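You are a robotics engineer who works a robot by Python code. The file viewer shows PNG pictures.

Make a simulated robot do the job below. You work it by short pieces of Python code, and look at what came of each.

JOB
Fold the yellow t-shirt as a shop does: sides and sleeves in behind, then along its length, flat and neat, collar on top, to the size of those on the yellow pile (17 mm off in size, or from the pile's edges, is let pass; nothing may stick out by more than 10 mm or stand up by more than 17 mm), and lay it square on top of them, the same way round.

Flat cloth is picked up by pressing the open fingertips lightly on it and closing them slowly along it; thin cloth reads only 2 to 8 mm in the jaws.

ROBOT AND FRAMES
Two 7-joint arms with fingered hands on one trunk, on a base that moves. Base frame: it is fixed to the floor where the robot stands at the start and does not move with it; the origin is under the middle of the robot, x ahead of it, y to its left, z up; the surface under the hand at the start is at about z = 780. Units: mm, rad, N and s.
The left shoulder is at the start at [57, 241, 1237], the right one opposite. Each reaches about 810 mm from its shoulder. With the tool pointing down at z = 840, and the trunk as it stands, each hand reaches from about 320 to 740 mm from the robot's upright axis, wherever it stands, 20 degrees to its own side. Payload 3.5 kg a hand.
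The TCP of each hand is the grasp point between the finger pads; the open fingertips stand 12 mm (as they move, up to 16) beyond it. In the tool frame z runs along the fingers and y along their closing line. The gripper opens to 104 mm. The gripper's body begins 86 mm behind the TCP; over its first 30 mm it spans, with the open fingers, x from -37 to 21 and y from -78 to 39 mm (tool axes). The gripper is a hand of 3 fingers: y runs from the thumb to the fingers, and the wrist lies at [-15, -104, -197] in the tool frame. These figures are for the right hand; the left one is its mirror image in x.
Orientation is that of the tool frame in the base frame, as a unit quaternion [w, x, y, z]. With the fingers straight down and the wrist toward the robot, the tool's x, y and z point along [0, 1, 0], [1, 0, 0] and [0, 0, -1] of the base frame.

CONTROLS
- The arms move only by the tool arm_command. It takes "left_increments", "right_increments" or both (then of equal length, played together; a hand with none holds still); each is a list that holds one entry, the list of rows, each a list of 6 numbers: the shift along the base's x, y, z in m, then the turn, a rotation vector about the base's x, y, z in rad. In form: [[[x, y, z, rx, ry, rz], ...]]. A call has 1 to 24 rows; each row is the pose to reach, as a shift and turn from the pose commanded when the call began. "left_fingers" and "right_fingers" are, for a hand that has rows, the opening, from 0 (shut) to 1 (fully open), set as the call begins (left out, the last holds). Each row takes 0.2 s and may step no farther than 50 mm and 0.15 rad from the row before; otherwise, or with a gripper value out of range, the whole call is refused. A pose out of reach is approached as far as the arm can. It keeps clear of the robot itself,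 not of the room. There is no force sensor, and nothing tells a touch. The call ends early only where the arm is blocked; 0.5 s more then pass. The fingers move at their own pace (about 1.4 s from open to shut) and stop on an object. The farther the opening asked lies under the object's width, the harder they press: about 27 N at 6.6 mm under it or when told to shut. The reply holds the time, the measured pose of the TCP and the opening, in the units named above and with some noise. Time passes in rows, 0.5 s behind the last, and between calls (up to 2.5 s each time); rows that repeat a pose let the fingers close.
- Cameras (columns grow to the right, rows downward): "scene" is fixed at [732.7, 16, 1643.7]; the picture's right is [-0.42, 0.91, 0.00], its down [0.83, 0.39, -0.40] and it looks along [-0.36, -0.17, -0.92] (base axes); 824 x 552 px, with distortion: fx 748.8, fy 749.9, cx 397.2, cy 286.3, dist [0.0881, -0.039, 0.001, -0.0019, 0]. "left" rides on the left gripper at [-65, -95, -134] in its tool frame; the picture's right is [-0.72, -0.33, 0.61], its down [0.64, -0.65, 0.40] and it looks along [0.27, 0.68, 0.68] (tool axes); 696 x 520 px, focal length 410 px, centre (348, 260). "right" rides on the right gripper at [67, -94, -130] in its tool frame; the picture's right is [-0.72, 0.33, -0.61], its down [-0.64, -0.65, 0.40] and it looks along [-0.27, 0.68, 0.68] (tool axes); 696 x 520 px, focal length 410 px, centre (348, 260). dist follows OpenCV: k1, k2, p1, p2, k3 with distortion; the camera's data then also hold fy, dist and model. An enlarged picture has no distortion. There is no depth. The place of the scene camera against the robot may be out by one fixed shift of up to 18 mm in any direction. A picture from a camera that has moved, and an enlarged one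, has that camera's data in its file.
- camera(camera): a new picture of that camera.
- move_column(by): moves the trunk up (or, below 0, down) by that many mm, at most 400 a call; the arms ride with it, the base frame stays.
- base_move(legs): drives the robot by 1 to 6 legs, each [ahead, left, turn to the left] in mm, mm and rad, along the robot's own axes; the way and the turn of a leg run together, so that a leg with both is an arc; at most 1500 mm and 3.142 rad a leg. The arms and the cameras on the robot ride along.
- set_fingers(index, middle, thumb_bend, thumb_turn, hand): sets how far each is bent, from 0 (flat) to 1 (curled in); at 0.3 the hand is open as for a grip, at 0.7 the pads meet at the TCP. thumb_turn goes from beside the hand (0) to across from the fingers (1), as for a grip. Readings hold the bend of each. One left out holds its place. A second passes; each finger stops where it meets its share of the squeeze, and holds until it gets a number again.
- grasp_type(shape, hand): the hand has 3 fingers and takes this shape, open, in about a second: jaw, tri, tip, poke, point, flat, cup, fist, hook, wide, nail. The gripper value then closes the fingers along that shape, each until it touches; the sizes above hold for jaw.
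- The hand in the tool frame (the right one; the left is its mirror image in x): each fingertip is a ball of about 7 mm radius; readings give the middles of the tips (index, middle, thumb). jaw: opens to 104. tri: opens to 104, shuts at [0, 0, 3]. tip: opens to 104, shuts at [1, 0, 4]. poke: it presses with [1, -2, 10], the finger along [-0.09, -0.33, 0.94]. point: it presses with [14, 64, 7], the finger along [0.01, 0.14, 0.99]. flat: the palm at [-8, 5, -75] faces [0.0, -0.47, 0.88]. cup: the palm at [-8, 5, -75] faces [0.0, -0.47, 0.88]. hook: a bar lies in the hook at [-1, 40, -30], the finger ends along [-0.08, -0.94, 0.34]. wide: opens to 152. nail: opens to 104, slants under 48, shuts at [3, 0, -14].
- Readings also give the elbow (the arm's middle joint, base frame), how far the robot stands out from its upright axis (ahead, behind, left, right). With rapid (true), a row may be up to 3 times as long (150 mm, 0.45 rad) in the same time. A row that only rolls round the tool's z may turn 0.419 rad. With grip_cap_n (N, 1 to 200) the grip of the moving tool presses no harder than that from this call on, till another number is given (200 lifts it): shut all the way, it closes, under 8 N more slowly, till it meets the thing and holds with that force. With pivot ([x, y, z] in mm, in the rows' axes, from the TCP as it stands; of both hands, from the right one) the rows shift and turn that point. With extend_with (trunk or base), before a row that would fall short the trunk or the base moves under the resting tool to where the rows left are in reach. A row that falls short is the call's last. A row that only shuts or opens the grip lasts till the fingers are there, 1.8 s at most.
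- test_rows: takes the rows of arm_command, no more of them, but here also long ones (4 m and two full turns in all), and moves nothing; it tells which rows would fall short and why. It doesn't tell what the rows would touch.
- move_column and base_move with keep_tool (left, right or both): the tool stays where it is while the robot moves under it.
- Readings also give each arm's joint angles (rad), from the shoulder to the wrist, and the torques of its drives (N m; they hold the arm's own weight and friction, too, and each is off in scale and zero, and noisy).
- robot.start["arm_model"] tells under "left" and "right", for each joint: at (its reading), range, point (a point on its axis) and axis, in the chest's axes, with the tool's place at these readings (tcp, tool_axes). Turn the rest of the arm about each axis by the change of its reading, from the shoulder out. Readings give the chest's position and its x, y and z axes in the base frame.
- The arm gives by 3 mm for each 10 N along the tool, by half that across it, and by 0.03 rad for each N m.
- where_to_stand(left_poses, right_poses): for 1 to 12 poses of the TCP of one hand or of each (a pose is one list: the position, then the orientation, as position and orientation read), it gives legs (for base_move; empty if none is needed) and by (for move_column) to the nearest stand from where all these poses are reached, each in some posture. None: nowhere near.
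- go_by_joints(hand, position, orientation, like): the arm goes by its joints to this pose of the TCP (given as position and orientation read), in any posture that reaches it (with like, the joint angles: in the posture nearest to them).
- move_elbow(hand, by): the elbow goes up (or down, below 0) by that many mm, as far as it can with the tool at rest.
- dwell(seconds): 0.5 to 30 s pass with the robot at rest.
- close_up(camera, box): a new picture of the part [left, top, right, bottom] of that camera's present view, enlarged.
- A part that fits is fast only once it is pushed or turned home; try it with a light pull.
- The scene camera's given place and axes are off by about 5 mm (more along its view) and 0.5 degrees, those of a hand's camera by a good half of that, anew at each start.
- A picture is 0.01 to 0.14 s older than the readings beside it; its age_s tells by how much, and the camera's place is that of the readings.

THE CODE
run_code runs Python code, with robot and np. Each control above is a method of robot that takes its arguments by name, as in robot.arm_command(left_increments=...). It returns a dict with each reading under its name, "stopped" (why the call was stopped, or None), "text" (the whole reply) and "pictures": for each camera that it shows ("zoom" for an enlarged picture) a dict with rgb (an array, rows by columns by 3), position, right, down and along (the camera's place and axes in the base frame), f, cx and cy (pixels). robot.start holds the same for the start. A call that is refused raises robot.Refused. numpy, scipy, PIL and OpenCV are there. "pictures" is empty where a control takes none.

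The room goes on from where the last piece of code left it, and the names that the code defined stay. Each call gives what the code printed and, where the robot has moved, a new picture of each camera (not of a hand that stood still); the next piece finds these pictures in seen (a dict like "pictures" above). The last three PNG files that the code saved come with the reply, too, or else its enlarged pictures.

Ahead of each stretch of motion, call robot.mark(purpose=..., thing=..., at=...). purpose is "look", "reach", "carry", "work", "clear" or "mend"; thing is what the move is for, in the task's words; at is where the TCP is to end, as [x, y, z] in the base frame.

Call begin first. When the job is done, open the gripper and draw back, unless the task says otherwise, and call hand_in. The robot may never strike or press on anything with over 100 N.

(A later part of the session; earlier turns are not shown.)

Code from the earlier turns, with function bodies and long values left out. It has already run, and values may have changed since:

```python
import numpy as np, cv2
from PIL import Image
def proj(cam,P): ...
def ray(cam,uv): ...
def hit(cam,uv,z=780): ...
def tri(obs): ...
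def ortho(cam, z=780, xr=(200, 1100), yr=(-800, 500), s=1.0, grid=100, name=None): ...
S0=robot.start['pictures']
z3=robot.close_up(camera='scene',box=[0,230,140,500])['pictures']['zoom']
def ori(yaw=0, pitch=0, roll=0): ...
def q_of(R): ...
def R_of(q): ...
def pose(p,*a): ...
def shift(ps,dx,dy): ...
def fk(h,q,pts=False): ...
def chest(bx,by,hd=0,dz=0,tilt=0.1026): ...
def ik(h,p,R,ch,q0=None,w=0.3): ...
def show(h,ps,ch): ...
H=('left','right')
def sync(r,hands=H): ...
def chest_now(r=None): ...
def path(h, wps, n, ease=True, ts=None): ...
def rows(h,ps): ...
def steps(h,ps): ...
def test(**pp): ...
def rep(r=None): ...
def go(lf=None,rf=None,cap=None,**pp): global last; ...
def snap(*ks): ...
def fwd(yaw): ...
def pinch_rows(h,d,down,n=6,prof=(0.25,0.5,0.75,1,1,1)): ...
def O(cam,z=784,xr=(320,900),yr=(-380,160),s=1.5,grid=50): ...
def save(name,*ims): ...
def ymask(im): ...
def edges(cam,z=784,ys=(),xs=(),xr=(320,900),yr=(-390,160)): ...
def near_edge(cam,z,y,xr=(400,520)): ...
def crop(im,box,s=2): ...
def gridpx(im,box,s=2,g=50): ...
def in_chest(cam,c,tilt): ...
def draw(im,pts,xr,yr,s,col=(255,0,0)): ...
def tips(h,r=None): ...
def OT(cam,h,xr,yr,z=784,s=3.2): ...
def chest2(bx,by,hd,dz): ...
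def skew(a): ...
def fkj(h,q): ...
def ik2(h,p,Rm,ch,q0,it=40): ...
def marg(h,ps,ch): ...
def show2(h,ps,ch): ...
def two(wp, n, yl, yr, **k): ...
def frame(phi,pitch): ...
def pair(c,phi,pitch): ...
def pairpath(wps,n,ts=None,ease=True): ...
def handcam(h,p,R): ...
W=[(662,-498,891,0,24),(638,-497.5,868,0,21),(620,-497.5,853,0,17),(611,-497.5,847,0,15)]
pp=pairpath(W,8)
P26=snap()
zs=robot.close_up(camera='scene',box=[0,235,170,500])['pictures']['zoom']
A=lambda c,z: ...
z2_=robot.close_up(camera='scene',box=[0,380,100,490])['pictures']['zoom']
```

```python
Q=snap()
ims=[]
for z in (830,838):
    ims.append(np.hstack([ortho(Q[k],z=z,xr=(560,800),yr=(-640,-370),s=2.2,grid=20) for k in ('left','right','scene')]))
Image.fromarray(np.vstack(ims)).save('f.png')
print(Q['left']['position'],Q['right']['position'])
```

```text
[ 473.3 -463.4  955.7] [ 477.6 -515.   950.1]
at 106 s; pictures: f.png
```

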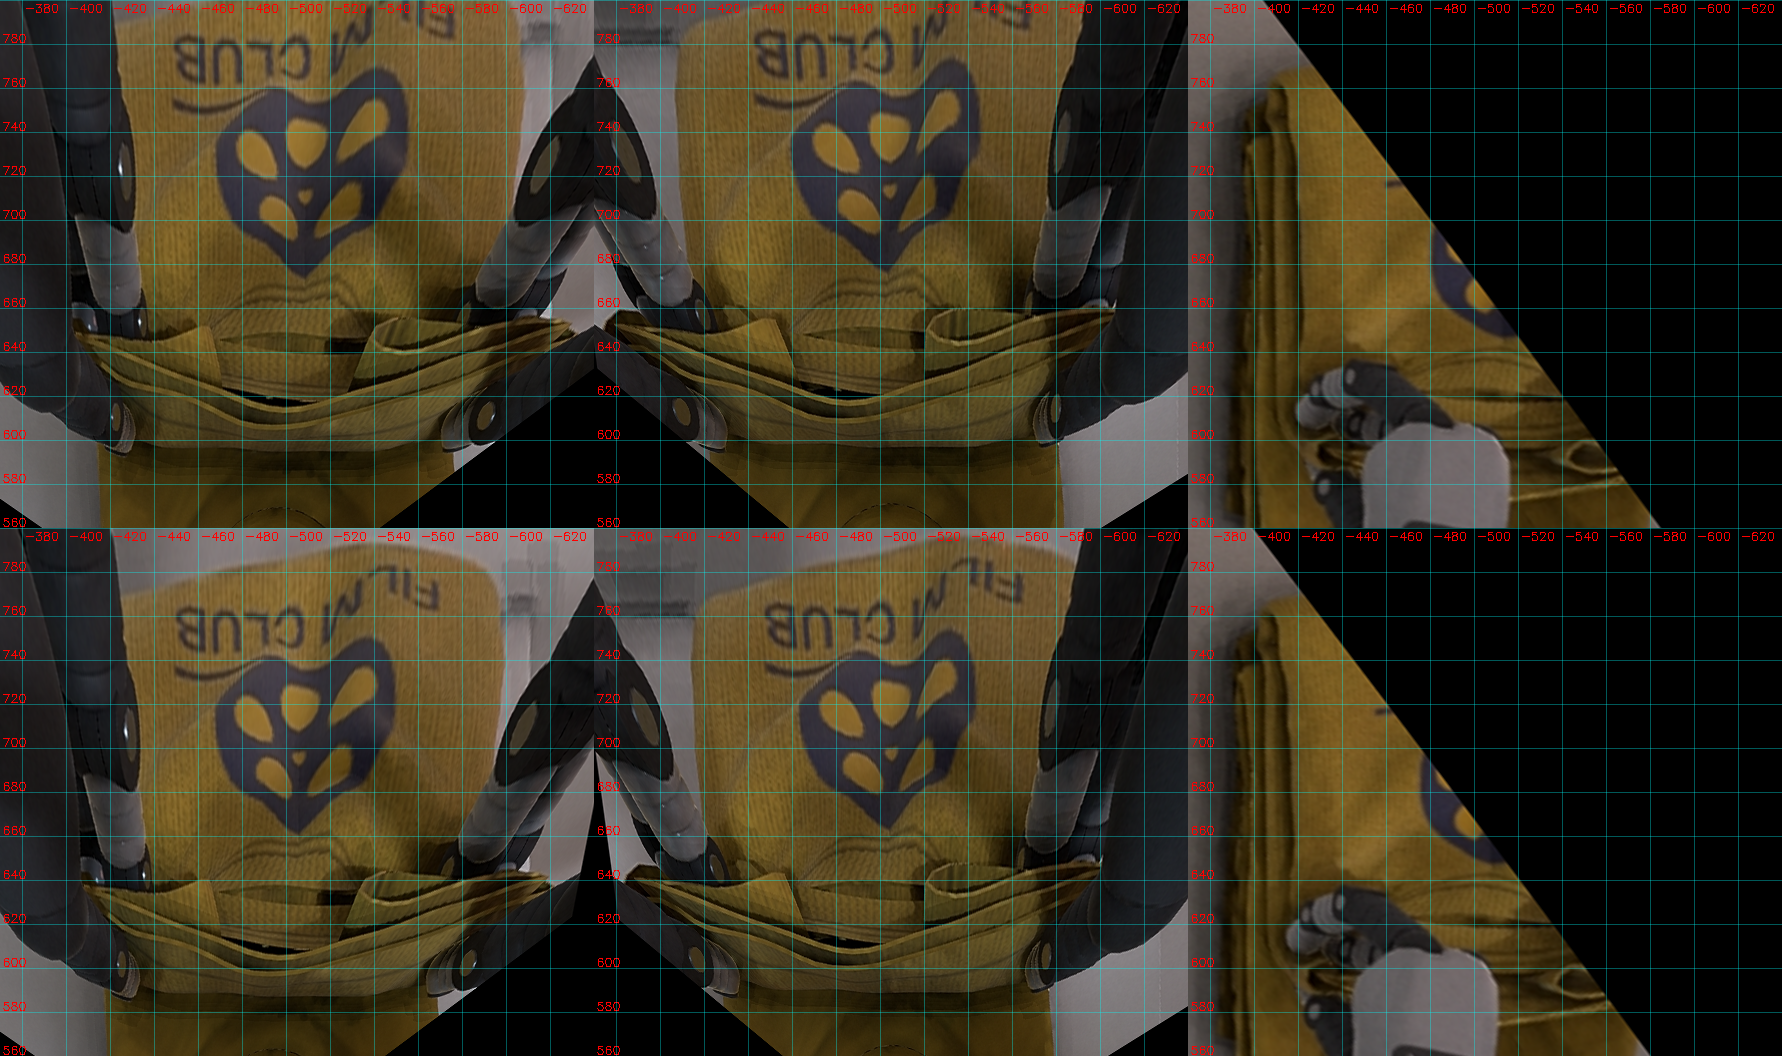

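```python
robot.mark(purpose='mend',thing='folded yellow t-shirt, drawn up to the moved pile\'s far edge',at=[591,-566,847])
def pile_shift(ref,new,box=(95,275,150,330)):
    a=cv2.cvtColor(ref['rgb'],cv2.COLOR_RGB2GRAY); b=cv2.cvtColor(new['rgb'],cv2.COLOR_RGB2GRAY)
    t=a[box[1]:box[3],box[0]:box[2]]; r=cv2.matchTemplate(b[230:360,60:200],t,cv2.TM_CCOEFF_NORMED); _,m,_,l=cv2.minMaxLoc(r)
    du=np.array([l[0]+60-box[0],l[1]+230-box[1]]); c=np.array([130,313.])
    return np.round(hit(ref,c+du,805)-hit(ref,c,805),1),round(m,2)
print('pile so far',pile_shift(S0['scene'],Q['scene'],(112,296,140,335)))
W=[(611,-497.5,847,0,15),(636,-496,890,0,20),(662,-495,917,0,22),(688,-494,941,0,22),(692,-493,957,0,21)]
pp=pairpath(W,12); test(**pp); go(**pp)
P27=snap()
print('pile now',pile_shift(S0['scene'],P27['scene'],(112,296,140,335)))
zs=robot.close_up(camera='scene',box=[0,235,170,500])['pictures']['zoom']
z2_=robot.close_up(camera='scene',box=[0,380,100,490])['pictures']['zoom']; save('e.png',z2_['rgb'])
save('c.png',A(zs,815))
```

```text
pile so far (array([-23.4,  -1.4,   0. ]), 0.83)
left max step [15.58  0.02]
right max step [15.58  0.02]
every row is in reach
left fingertips at the last pose, as now bent (base frame): [[693.0, -429.0, 955.0], [698.0, -413.0, 955.0], [678.0, -420.0, 948.0]]
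right fingertips at the last pose, as now bent (base frame): [[694.0, -556.0, 954.0], [696.0, -573.0, 954.0], [679.0, -567.0, 950.0]]
t 109.3 stopped None chest [146.3, -472.6, 1023.3]
left [ 691.5 -423.4  957.2] dev [-0.5 -0.4  0.2] [-0.   -0.01  0.  ] w 0.0 bend [0.7, 0.71, 0.66, 1.0]
   tips [[693.3, -430.1, 954.2], [698.8, -413.0, 955.4], [679.4, -420.6, 947.8]] q [2.347, 0.48, -1.841, 1.826, 0.939, -1.063, 1.435] tau [14.41, -0.13, 5.71, -2.62, -0.62, -0.03, 0.22] elbow [421.0, -117.0, 1133.0]
right [ 690.7 -562.9  957.5] dev [-1.3  0.1  0.5] [ 0. -0.  0.] w 0.0 bend [0.71, 0.71, 0.65, 1.0]
   tips [[692.9, -556.2, 954.4], [695.4, -573.8, 954.4], [677.3, -566.9, 949.0]] q [2.077, 0.579, -1.503, 1.881, 0.81, -1.328, 1.236] tau [14.26, 0.6, 7.12, -0.37, -0.68, 0.12, 0.09] elbow [428.0, -854.0, 1068.0]
["left joints allow a turn about the tool's z of: [0.698, -2.269]", "right joints allow a turn about the tool's z of: [2.443, -2.443]"]
pile now (array([-22.3,  -0.7,   0. ]), 0.83)
at 110 s; pictures: scene, right, left, e.png, c.png
```

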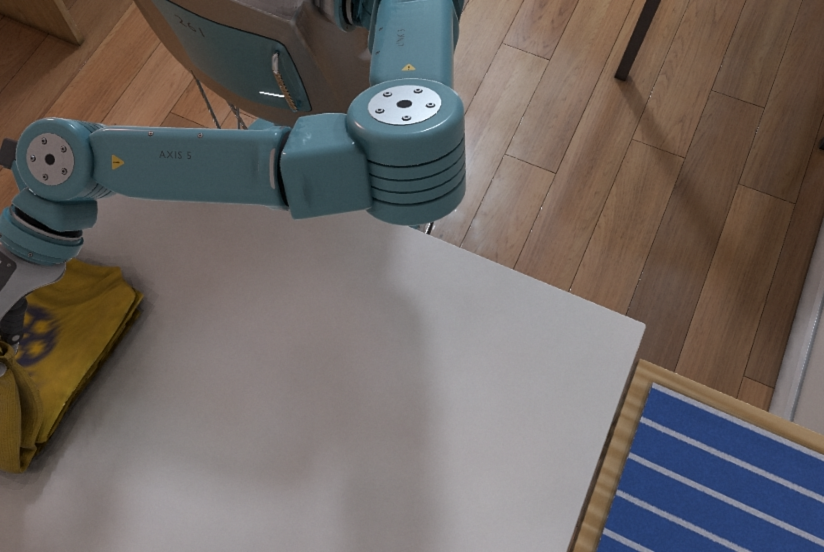

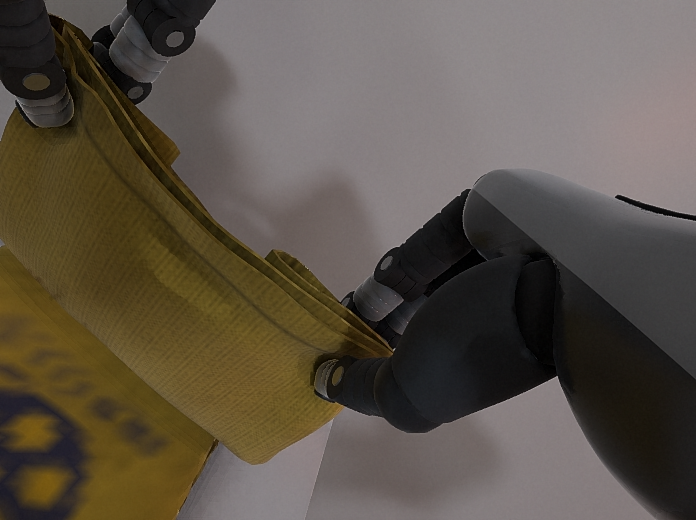

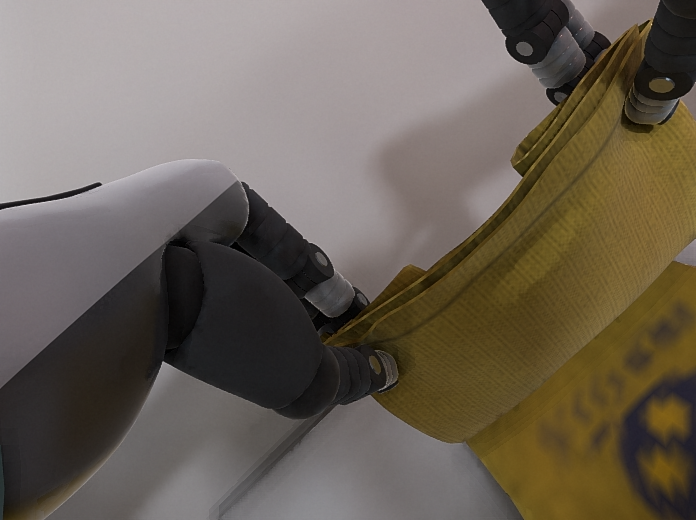

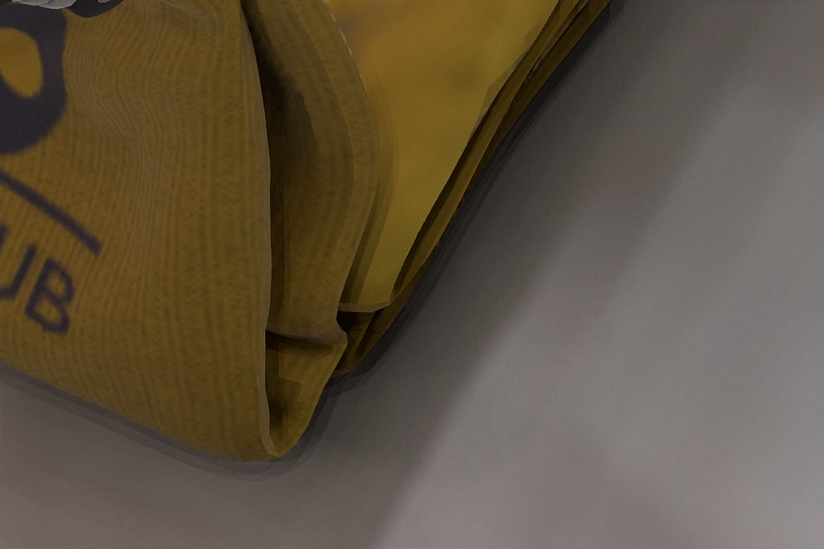

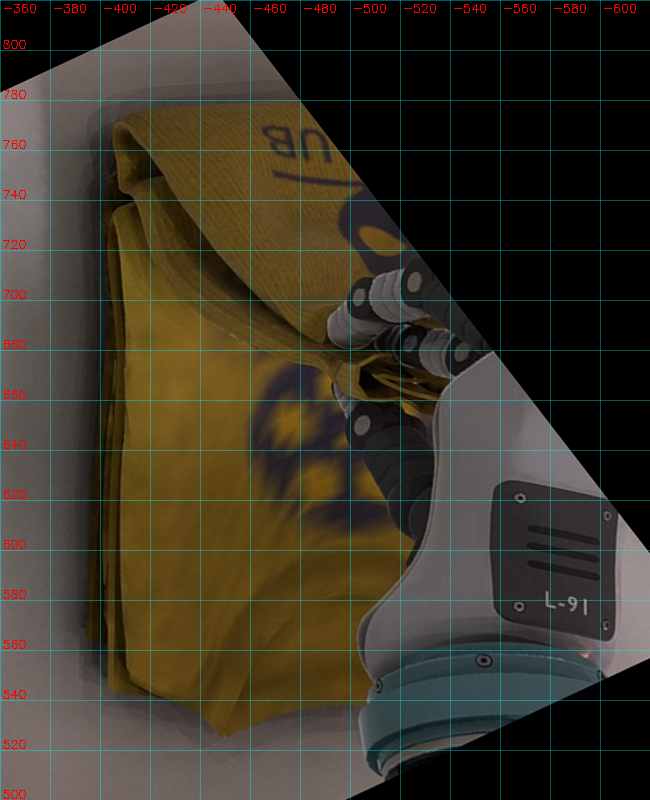

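```python
W=[(692,-493,957,0,21),(686,-493,962,0,21),(672,-493,961,0,21)]
pp=pairpath(W,5); go(**pp)
P28=snap()
print('pile now',pile_shift(S0['scene'],P28['scene'],(112,296,140,335)))
zs=robot.close_up(camera='scene',box=[0,235,170,500])['pictures']['zoom']
z2_=robot.close_up(camera='scene',box=[0,380,100,490])['pictures']['zoom']; save('e.png',z2_['rgb'])
save('c.png',A(zs,815),A(P28['left'],815),A(P28['right'],815))
```

```text
t 111.0 stopped None chest [145.8, -472.5, 1024.2]
left [ 671.1 -423.8  961.4] dev [-0.9 -0.8  0.4] [ 0. -0.  0.] w 0.0 bend [0.7, 0.71, 0.66, 1.0]
   tips [[672.9, -430.5, 958.4], [678.4, -413.4, 959.6], [659.0, -421.0, 952.1]] q [2.37, 0.496, -1.831, 1.902, 0.944, -1.112, 1.468] tau [13.58, -0.37, 5.72, -3.07, -0.6, -0.1, 0.17] elbow [416.0, -113.0, 1139.0]
right [ 671.  -563.4  961.4] dev [-1.  -0.4  0.4] [-0. -0.  0.] w 0.0 bend [0.71, 0.71, 0.65, 1.0]
   tips [[673.2, -556.7, 958.2], [675.7, -574.3, 958.4], [657.5, -567.4, 953.0]] q [2.103, 0.599, -1.51, 1.953, 0.833, -1.368, 1.272] tau [13.44, 0.5, 6.81, -0.85, -0.68, 0.12, 0.07] elbow [423.0, -860.0, 1075.0]
["left joints allow a turn about the tool's z of: [2.618, -2.443]", "right joints allow a turn about the tool's z of: [2.269, -2.967]"]
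pile now (array([-22.3,  -0.7,   0. ]), 0.83)
at 111 s; pictures: scene, right, left, e.png, c.png
```

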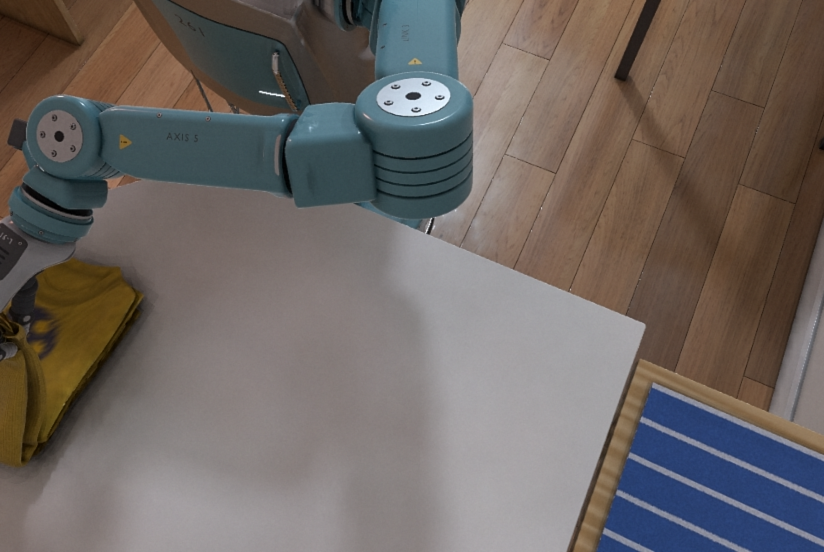

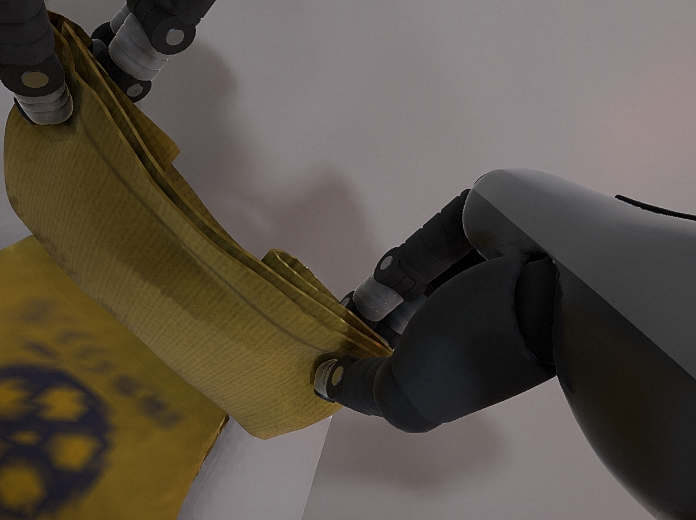

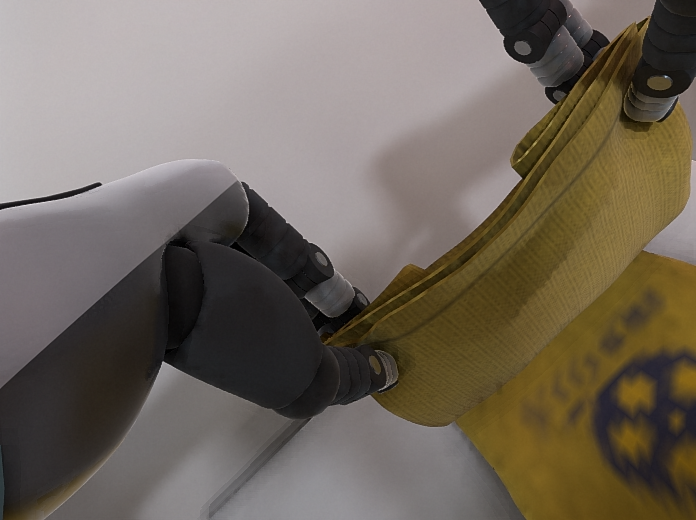

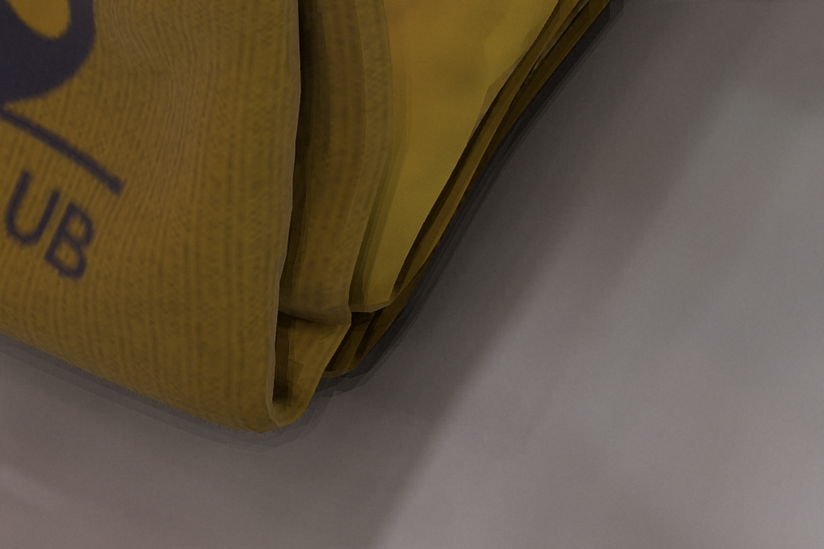

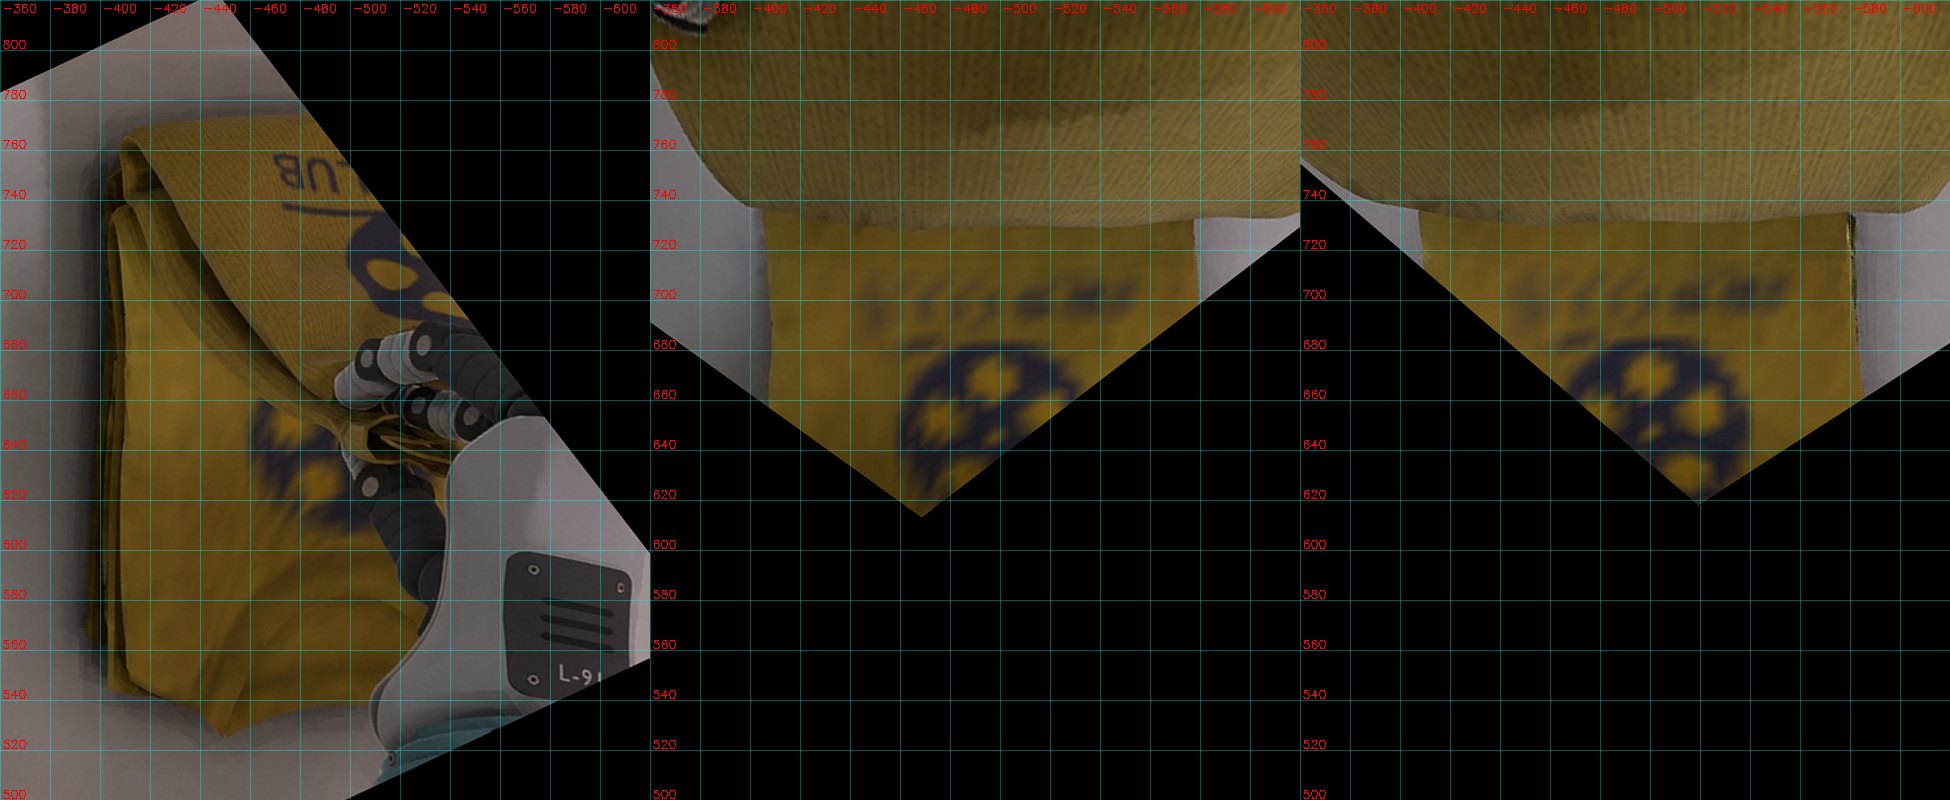

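```python
W=[(672,-493,961,0,21),(663,-493,962,0,21),(655,-493,961,0,21)]
pp=pairpath(W,4); go(**pp)
P29=snap()
print('pile now',pile_shift(S0['scene'],P29['scene'],(112,296,140,335)))
zs=robot.close_up(camera='scene',box=[0,235,170,500])['pictures']['zoom']
z2_=robot.close_up(camera='scene',box=[0,380,100,490])['pictures']['zoom']; save('e.png',z2_['rgb'])
save('c.png',A(zs,815),A(P29['left'],815),A(P29['right'],815))
```

```text
t 112.3 stopped None chest [145.8, -472.5, 1024.2]
left [ 653.7 -423.3  961.2] dev [-1.3 -0.3  0.2] [ 0. -0.  0.] w 0.0 bend [0.7, 0.71, 0.66, 1.0]
   tips [[655.5, -430.0, 958.2], [661.0, -412.9, 959.4], [641.6, -420.5, 951.9]] q [2.379, 0.515, -1.82, 1.972, 0.939, -1.154, 1.504] tau [12.92, 0.09, 5.47, -3.13, -0.62, -0.13, 0.12] elbow [413.0, -108.0, 1141.0]
right [ 654.1 -563.   962. ] dev [-0.9 -0.   1. ] [-0. -0.  0.] w 0.0 bend [0.71, 0.71, 0.65, 1.0]
   tips [[656.3, -556.3, 958.8], [658.8, -573.9, 959.0], [640.6, -567.0, 953.6]] q [2.107, 0.613, -1.497, 2.019, 0.834, -1.412, 1.306] tau [13.1, -0.22, 6.56, -1.12, -0.75, 0.06, 0.13] elbow [421.0, -863.0, 1076.0]
["left joints allow a turn about the tool's z of: [3.491, -2.269]", "right joints allow a turn about the tool's z of: [2.094, -3.665]"]
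pile now (array([-22.3,  -0.7,   0. ]), 0.81)
at 113 s; pictures: scene, right, left, e.png, c.png
```

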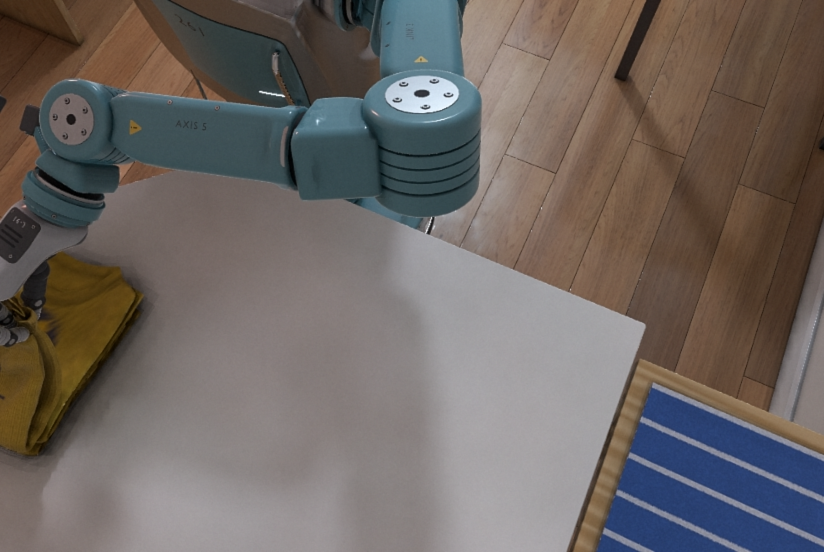

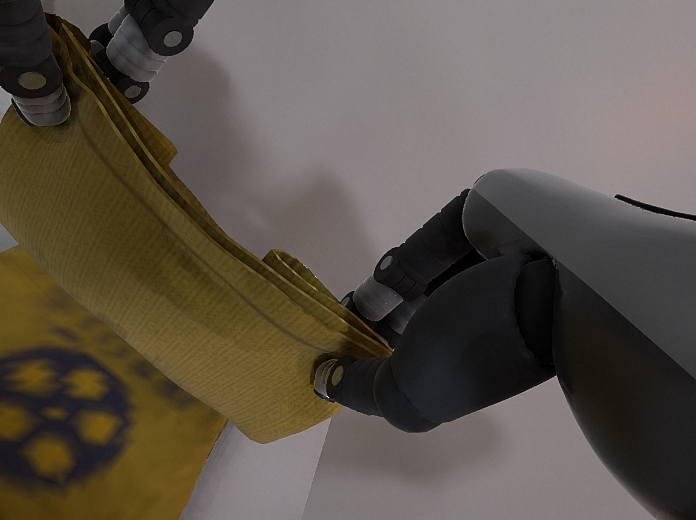

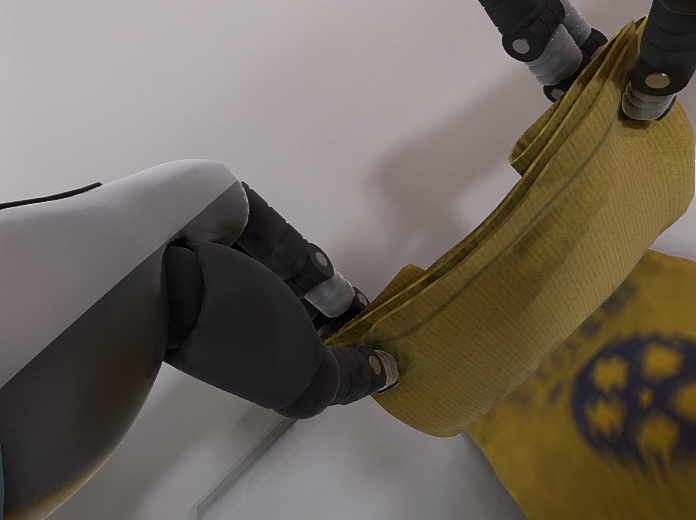

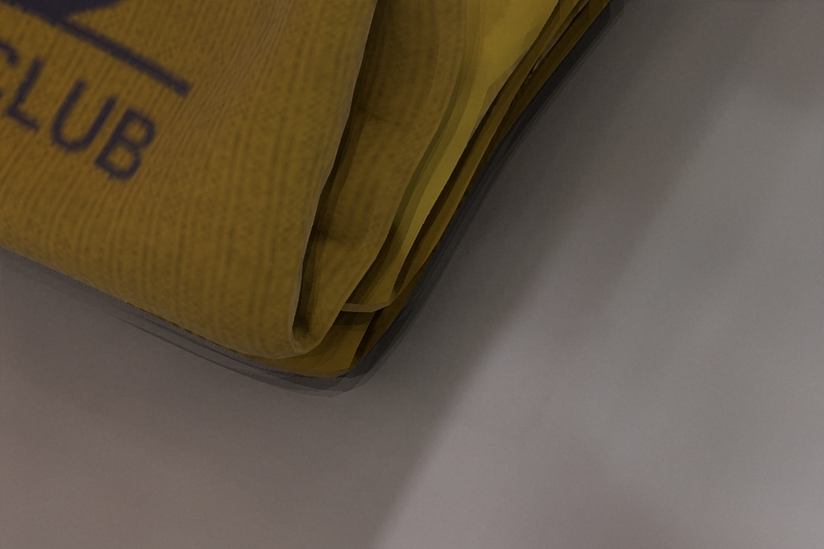

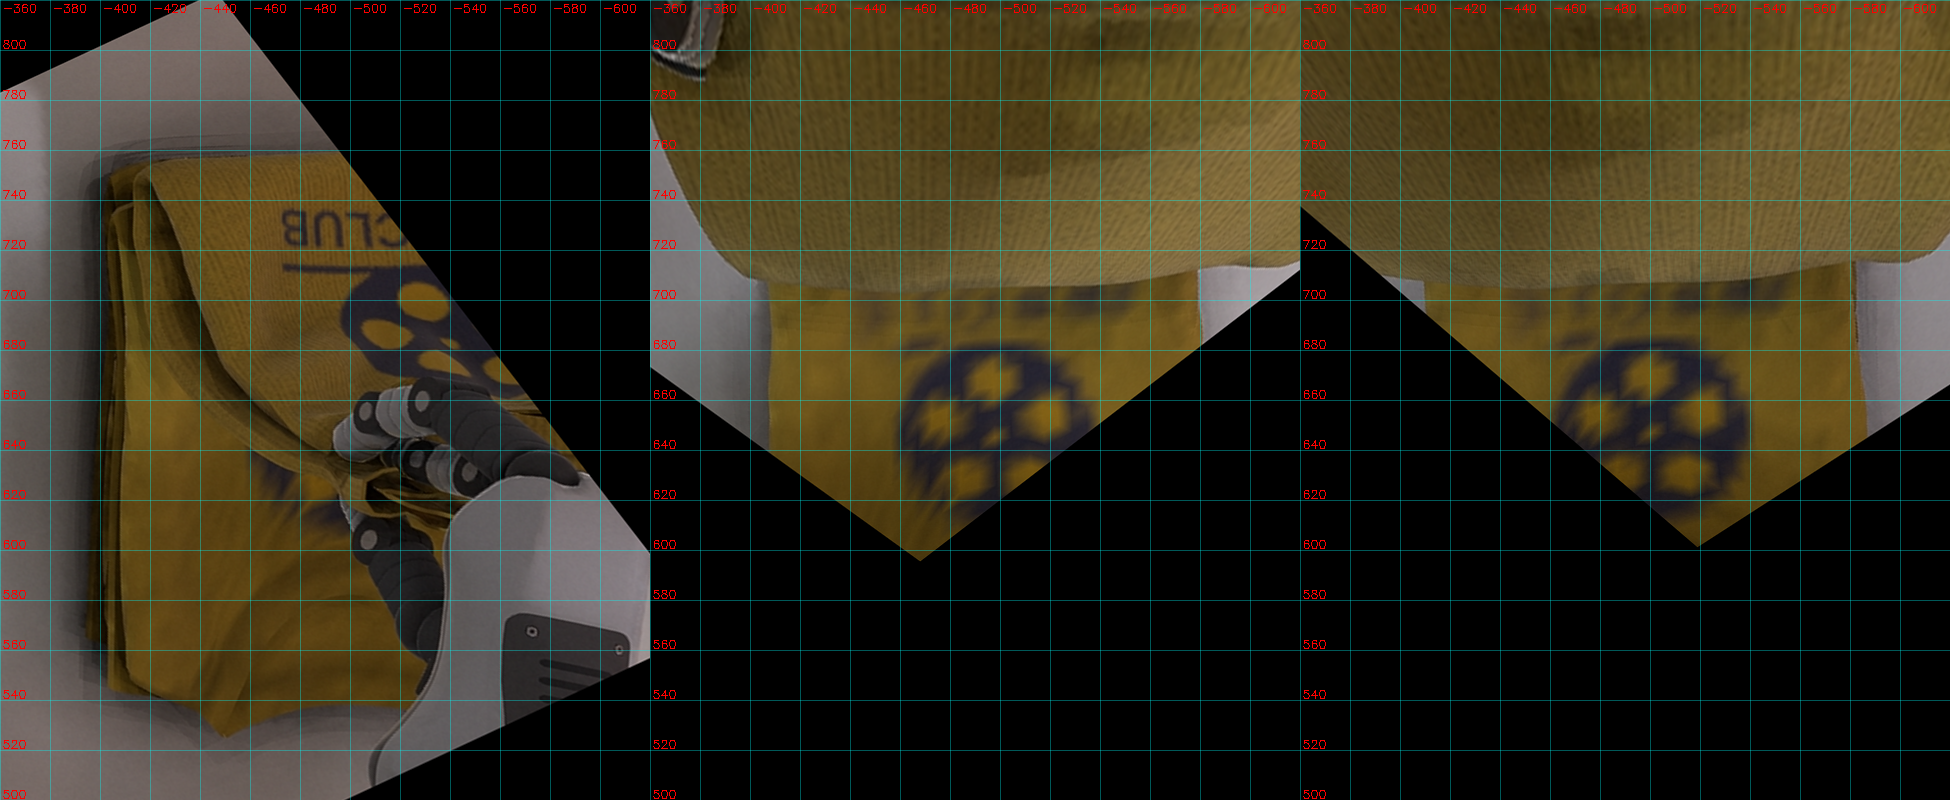

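```python
robot.mark(purpose='carry',thing='folded yellow t-shirt, laid on the yellow pile',at=[594,-567,847])
W=[(655,-493,961,0,21),(643,-494,932,0.3,21),(622,-495.5,893,0.6,20),(603,-496.5,862,0.8,17),(594,-497,848,1,15)]
pp=pairpath(W,12); test(**pp); go(**pp)
P30=snap()
print('pile now',pile_shift(S0['scene'],P30['scene'],(112,296,140,335)))
zs=robot.close_up(camera='scene',box=[0,225,170,490])['pictures']['zoom']; save('e.png',zs['rgb'])
save('c.png',A(zs,815),A(zs,835),A(P30['left'],842))
```

```text
left max step [14.37  0.02]
right max step [14.26  0.02]
every row is in reach
left fingertips at the last pose, as now bent (base frame): [[594.0, -433.0, 845.0], [599.0, -417.0, 845.0], [579.0, -425.0, 841.0]]
right fingertips at the last pose, as now bent (base frame): [[596.0, -560.0, 845.0], [599.0, -577.0, 845.0], [581.0, -571.0, 842.0]]
t 115.3 stopped None chest [145.5, -472.4, 1024.7]
left [ 591.3 -427.1  848.6] dev [-1.5 -0.   0.6] [ 0.  0. -0.] w 0.0 bend [0.7, 0.71, 0.66, 1.0]
   tips [[592.9, -433.8, 845.4], [598.2, -416.6, 846.0], [577.2, -424.6, 840.6]] q [2.201, 0.496, -1.913, 2.187, 0.738, -1.265, 1.775] tau [12.48, 0.3, 4.72, -1.61, -0.29, -0.27, 0.08] elbow [433.0, -112.0, 1094.0]
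right [ 594.1 -566.9  849.3] dev [-1.1  0.   1.3] [ 0. -0. -0.] w 0.0 bend [0.71, 0.71, 0.65, 1.0]
   tips [[595.8, -560.1, 845.9], [598.6, -577.7, 845.8], [579.9, -571.1, 842.3]] q [1.915, 0.672, -1.614, 2.248, 0.658, -1.45, 1.491] tau [11.55, -0.09, 5.89, -0.05, -0.45, -0.03, 0.06] elbow [418.0, -879.0, 1023.0]
["left joints allow a turn about the tool's z of: [0.873, -1.571]", "right joints allow a turn about the tool's z of: [1.571, -4.189]"]
pile now (array([-23.4,  -1.4,   0. ]), 0.81)
at 116 s; pictures: scene, right, left, e.png, c.png
```

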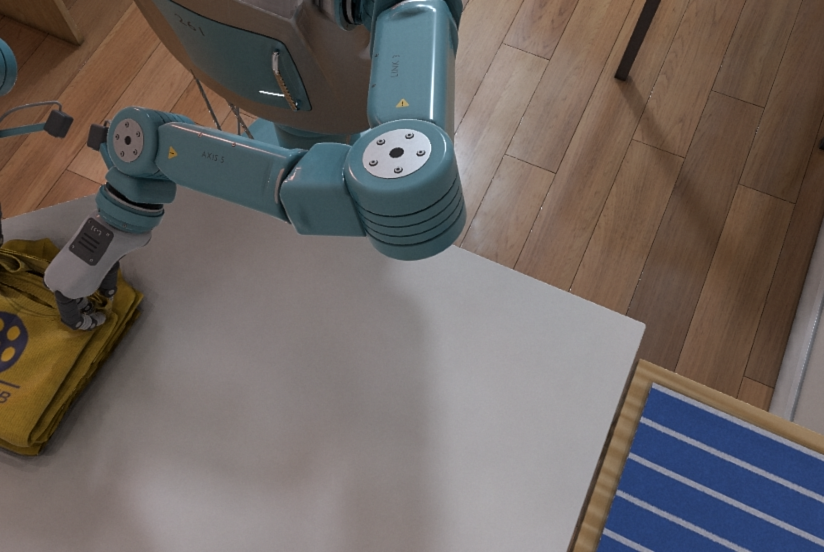

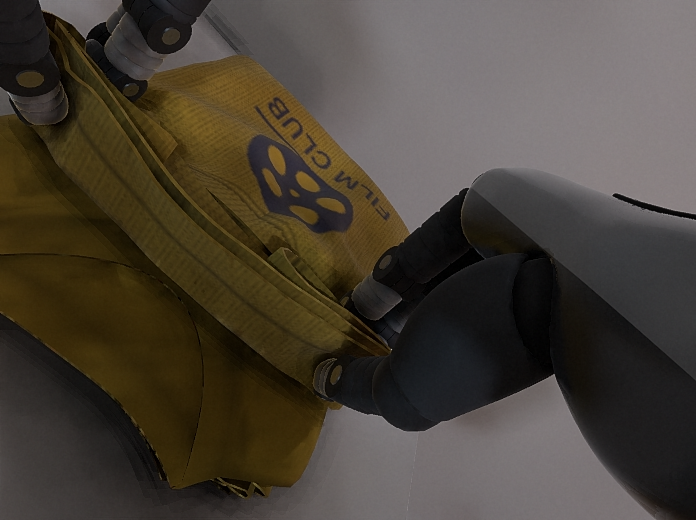

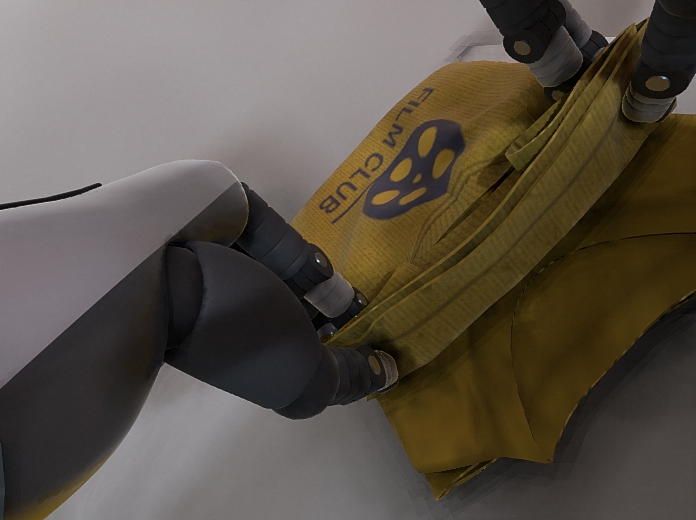

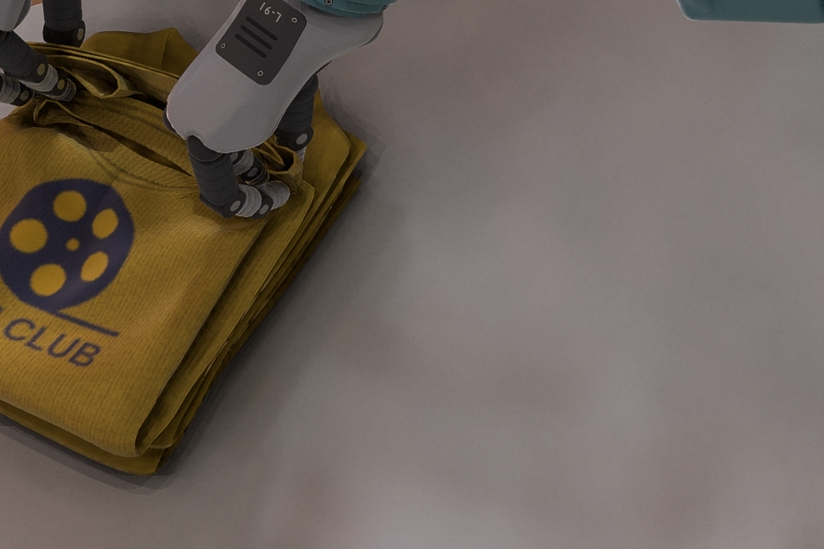

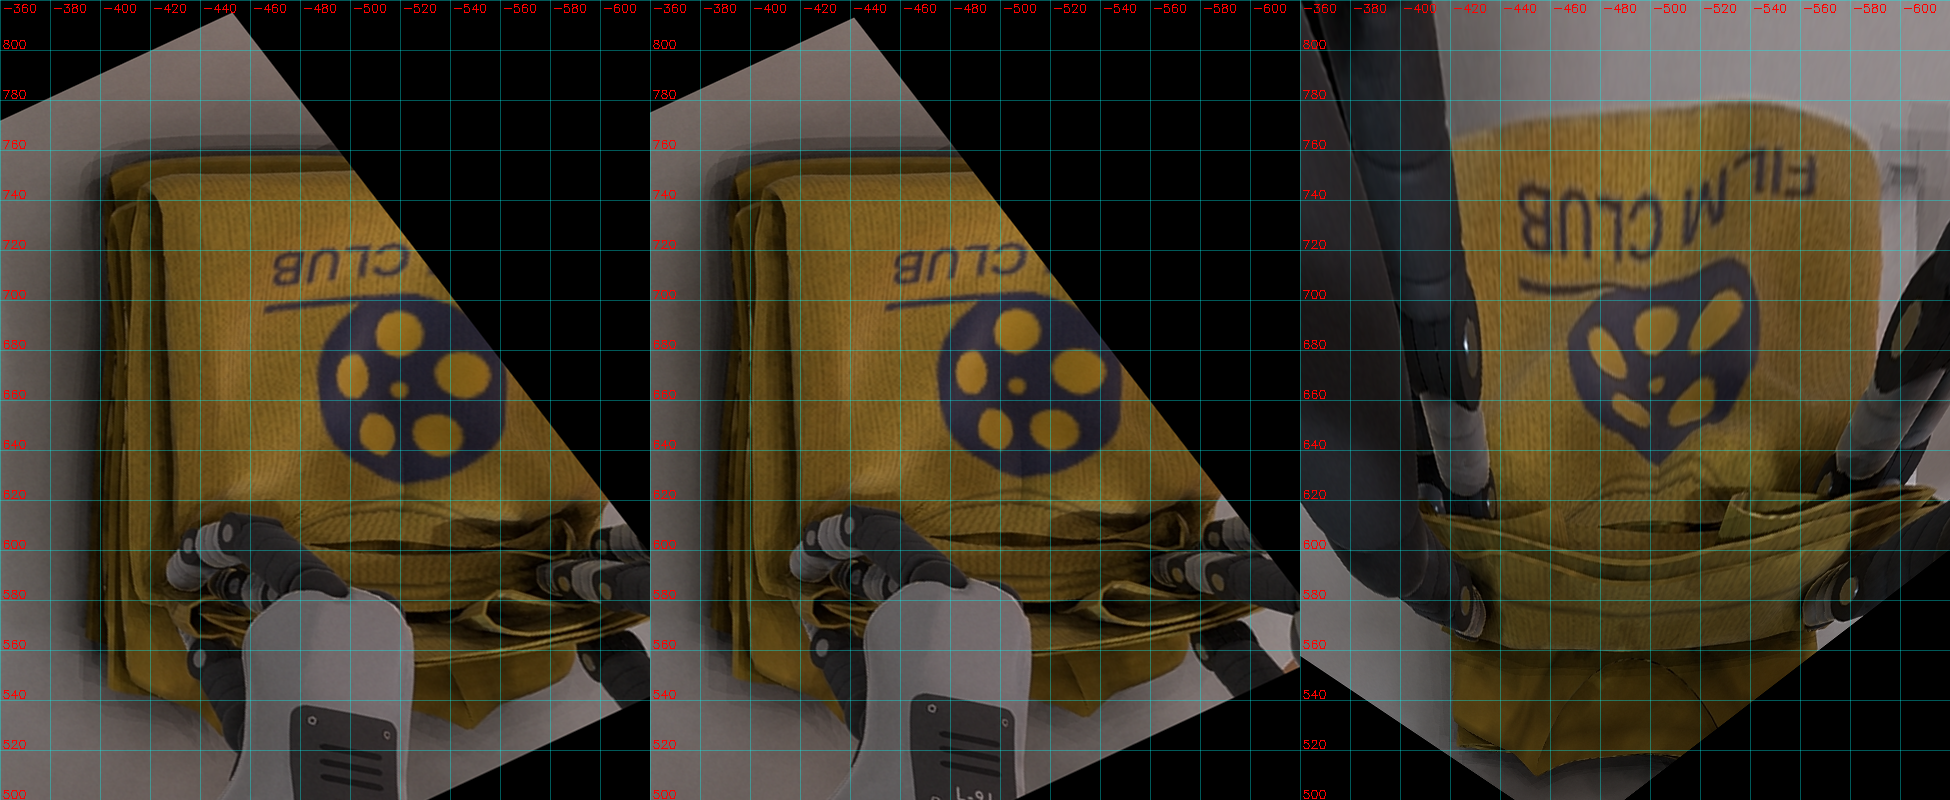

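```python
robot.mark(purpose='work',thing='collar end of the yellow t-shirt, let go and stroked flat',at=[498,-567,905])
prof=((-8,847,11),(-17,847,6),(-26,848,1),(-34,848,-2),(-43,846.5,-2),(-53,845,-2),(-63,844,-2),(-73,843,-2),(-82,843,-2),(-90,848,-2),(-94,868,0),(-94,890,3),(-92,905,5))
ps=[pair((594+a,-497+0.017*a,z),1,c) for a,z,c in prof]; pp={h:[p[h] for p in ps] for h in H}
test(**pp)
```

```text
left max step [22.    0.09]
right max step [22.    0.09]
every row is in reach
left fingertips at the last pose, as now bent (base frame): [[501.0, -435.0, 902.0], [506.0, -418.0, 901.0], [485.0, -426.0, 900.0]]
right fingertips at the last pose, as now bent (base frame): [[504.0, -562.0, 902.0], [506.0, -579.0, 901.0], [488.0, -572.0, 901.0]]
at 116 s; pictures: scene
```

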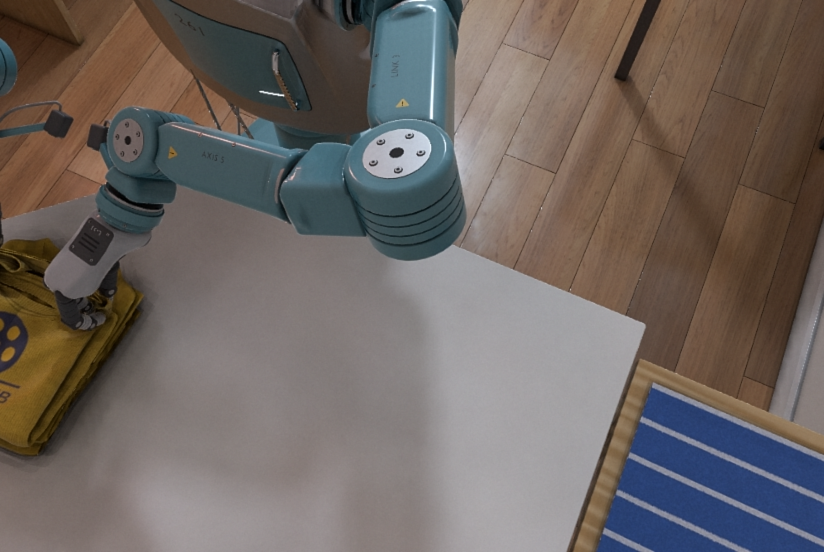

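```python
go(lf=0.45,rf=0.45,**pp)
P31=snap()
print('pile now',pile_shift(S0['scene'],P31['scene'],(112,296,140,335)))
zs=robot.close_up(camera='scene',box=[0,215,170,480])['pictures']['zoom']; save('e.png',zs['rgb'])
save('c.png',A(zs,835),A(P31['left'],835),A(P31['right'],835))
```

```text
t 118.7 stopped None chest [145.2, -472.5, 1026.1]
left [ 499.7 -428.4  905.3] dev [-1.1  0.2  0.3] [0. 0. 0.] w 47.5 bend [0.52, 0.52, 0.53, 1.0]
   tips [[529.0, -439.7, 904.7], [532.1, -422.6, 903.4], [468.4, -423.5, 899.2]] q [2.396, 0.517, -1.752, 2.356, 1.189, -1.349, 1.796] tau [11.59, 0.18, 5.08, -2.81, -0.56, -0.13, 0.13] elbow [408.0, -108.0, 1149.0]
right [ 502.1 -569.1  905.2] dev [-1.1 -0.6  0.2] [ 0. -0. -0.] w 46.0 bend [0.52, 0.52, 0.52, 1.0]
   tips [[531.0, -558.7, 903.1], [535.0, -575.4, 904.1], [471.6, -573.7, 900.2]] q [2.087, 0.679, -1.45, 2.429, 1.122, -1.632, 1.58] tau [10.33, 0.08, 5.46, -0.99, -0.61, 0.09, 0.08] elbow [411.0, -880.0, 1073.0]
["left joints allow a turn about the tool's z of: [4.363, -2.269]", "right joints allow a turn about the tool's z of: [2.269, -4.363]"]
pile now (array([-30.5,  -1.7,   0. ]), 0.82)
at 119 s; pictures: scene, right, left, e.png, c.png
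```

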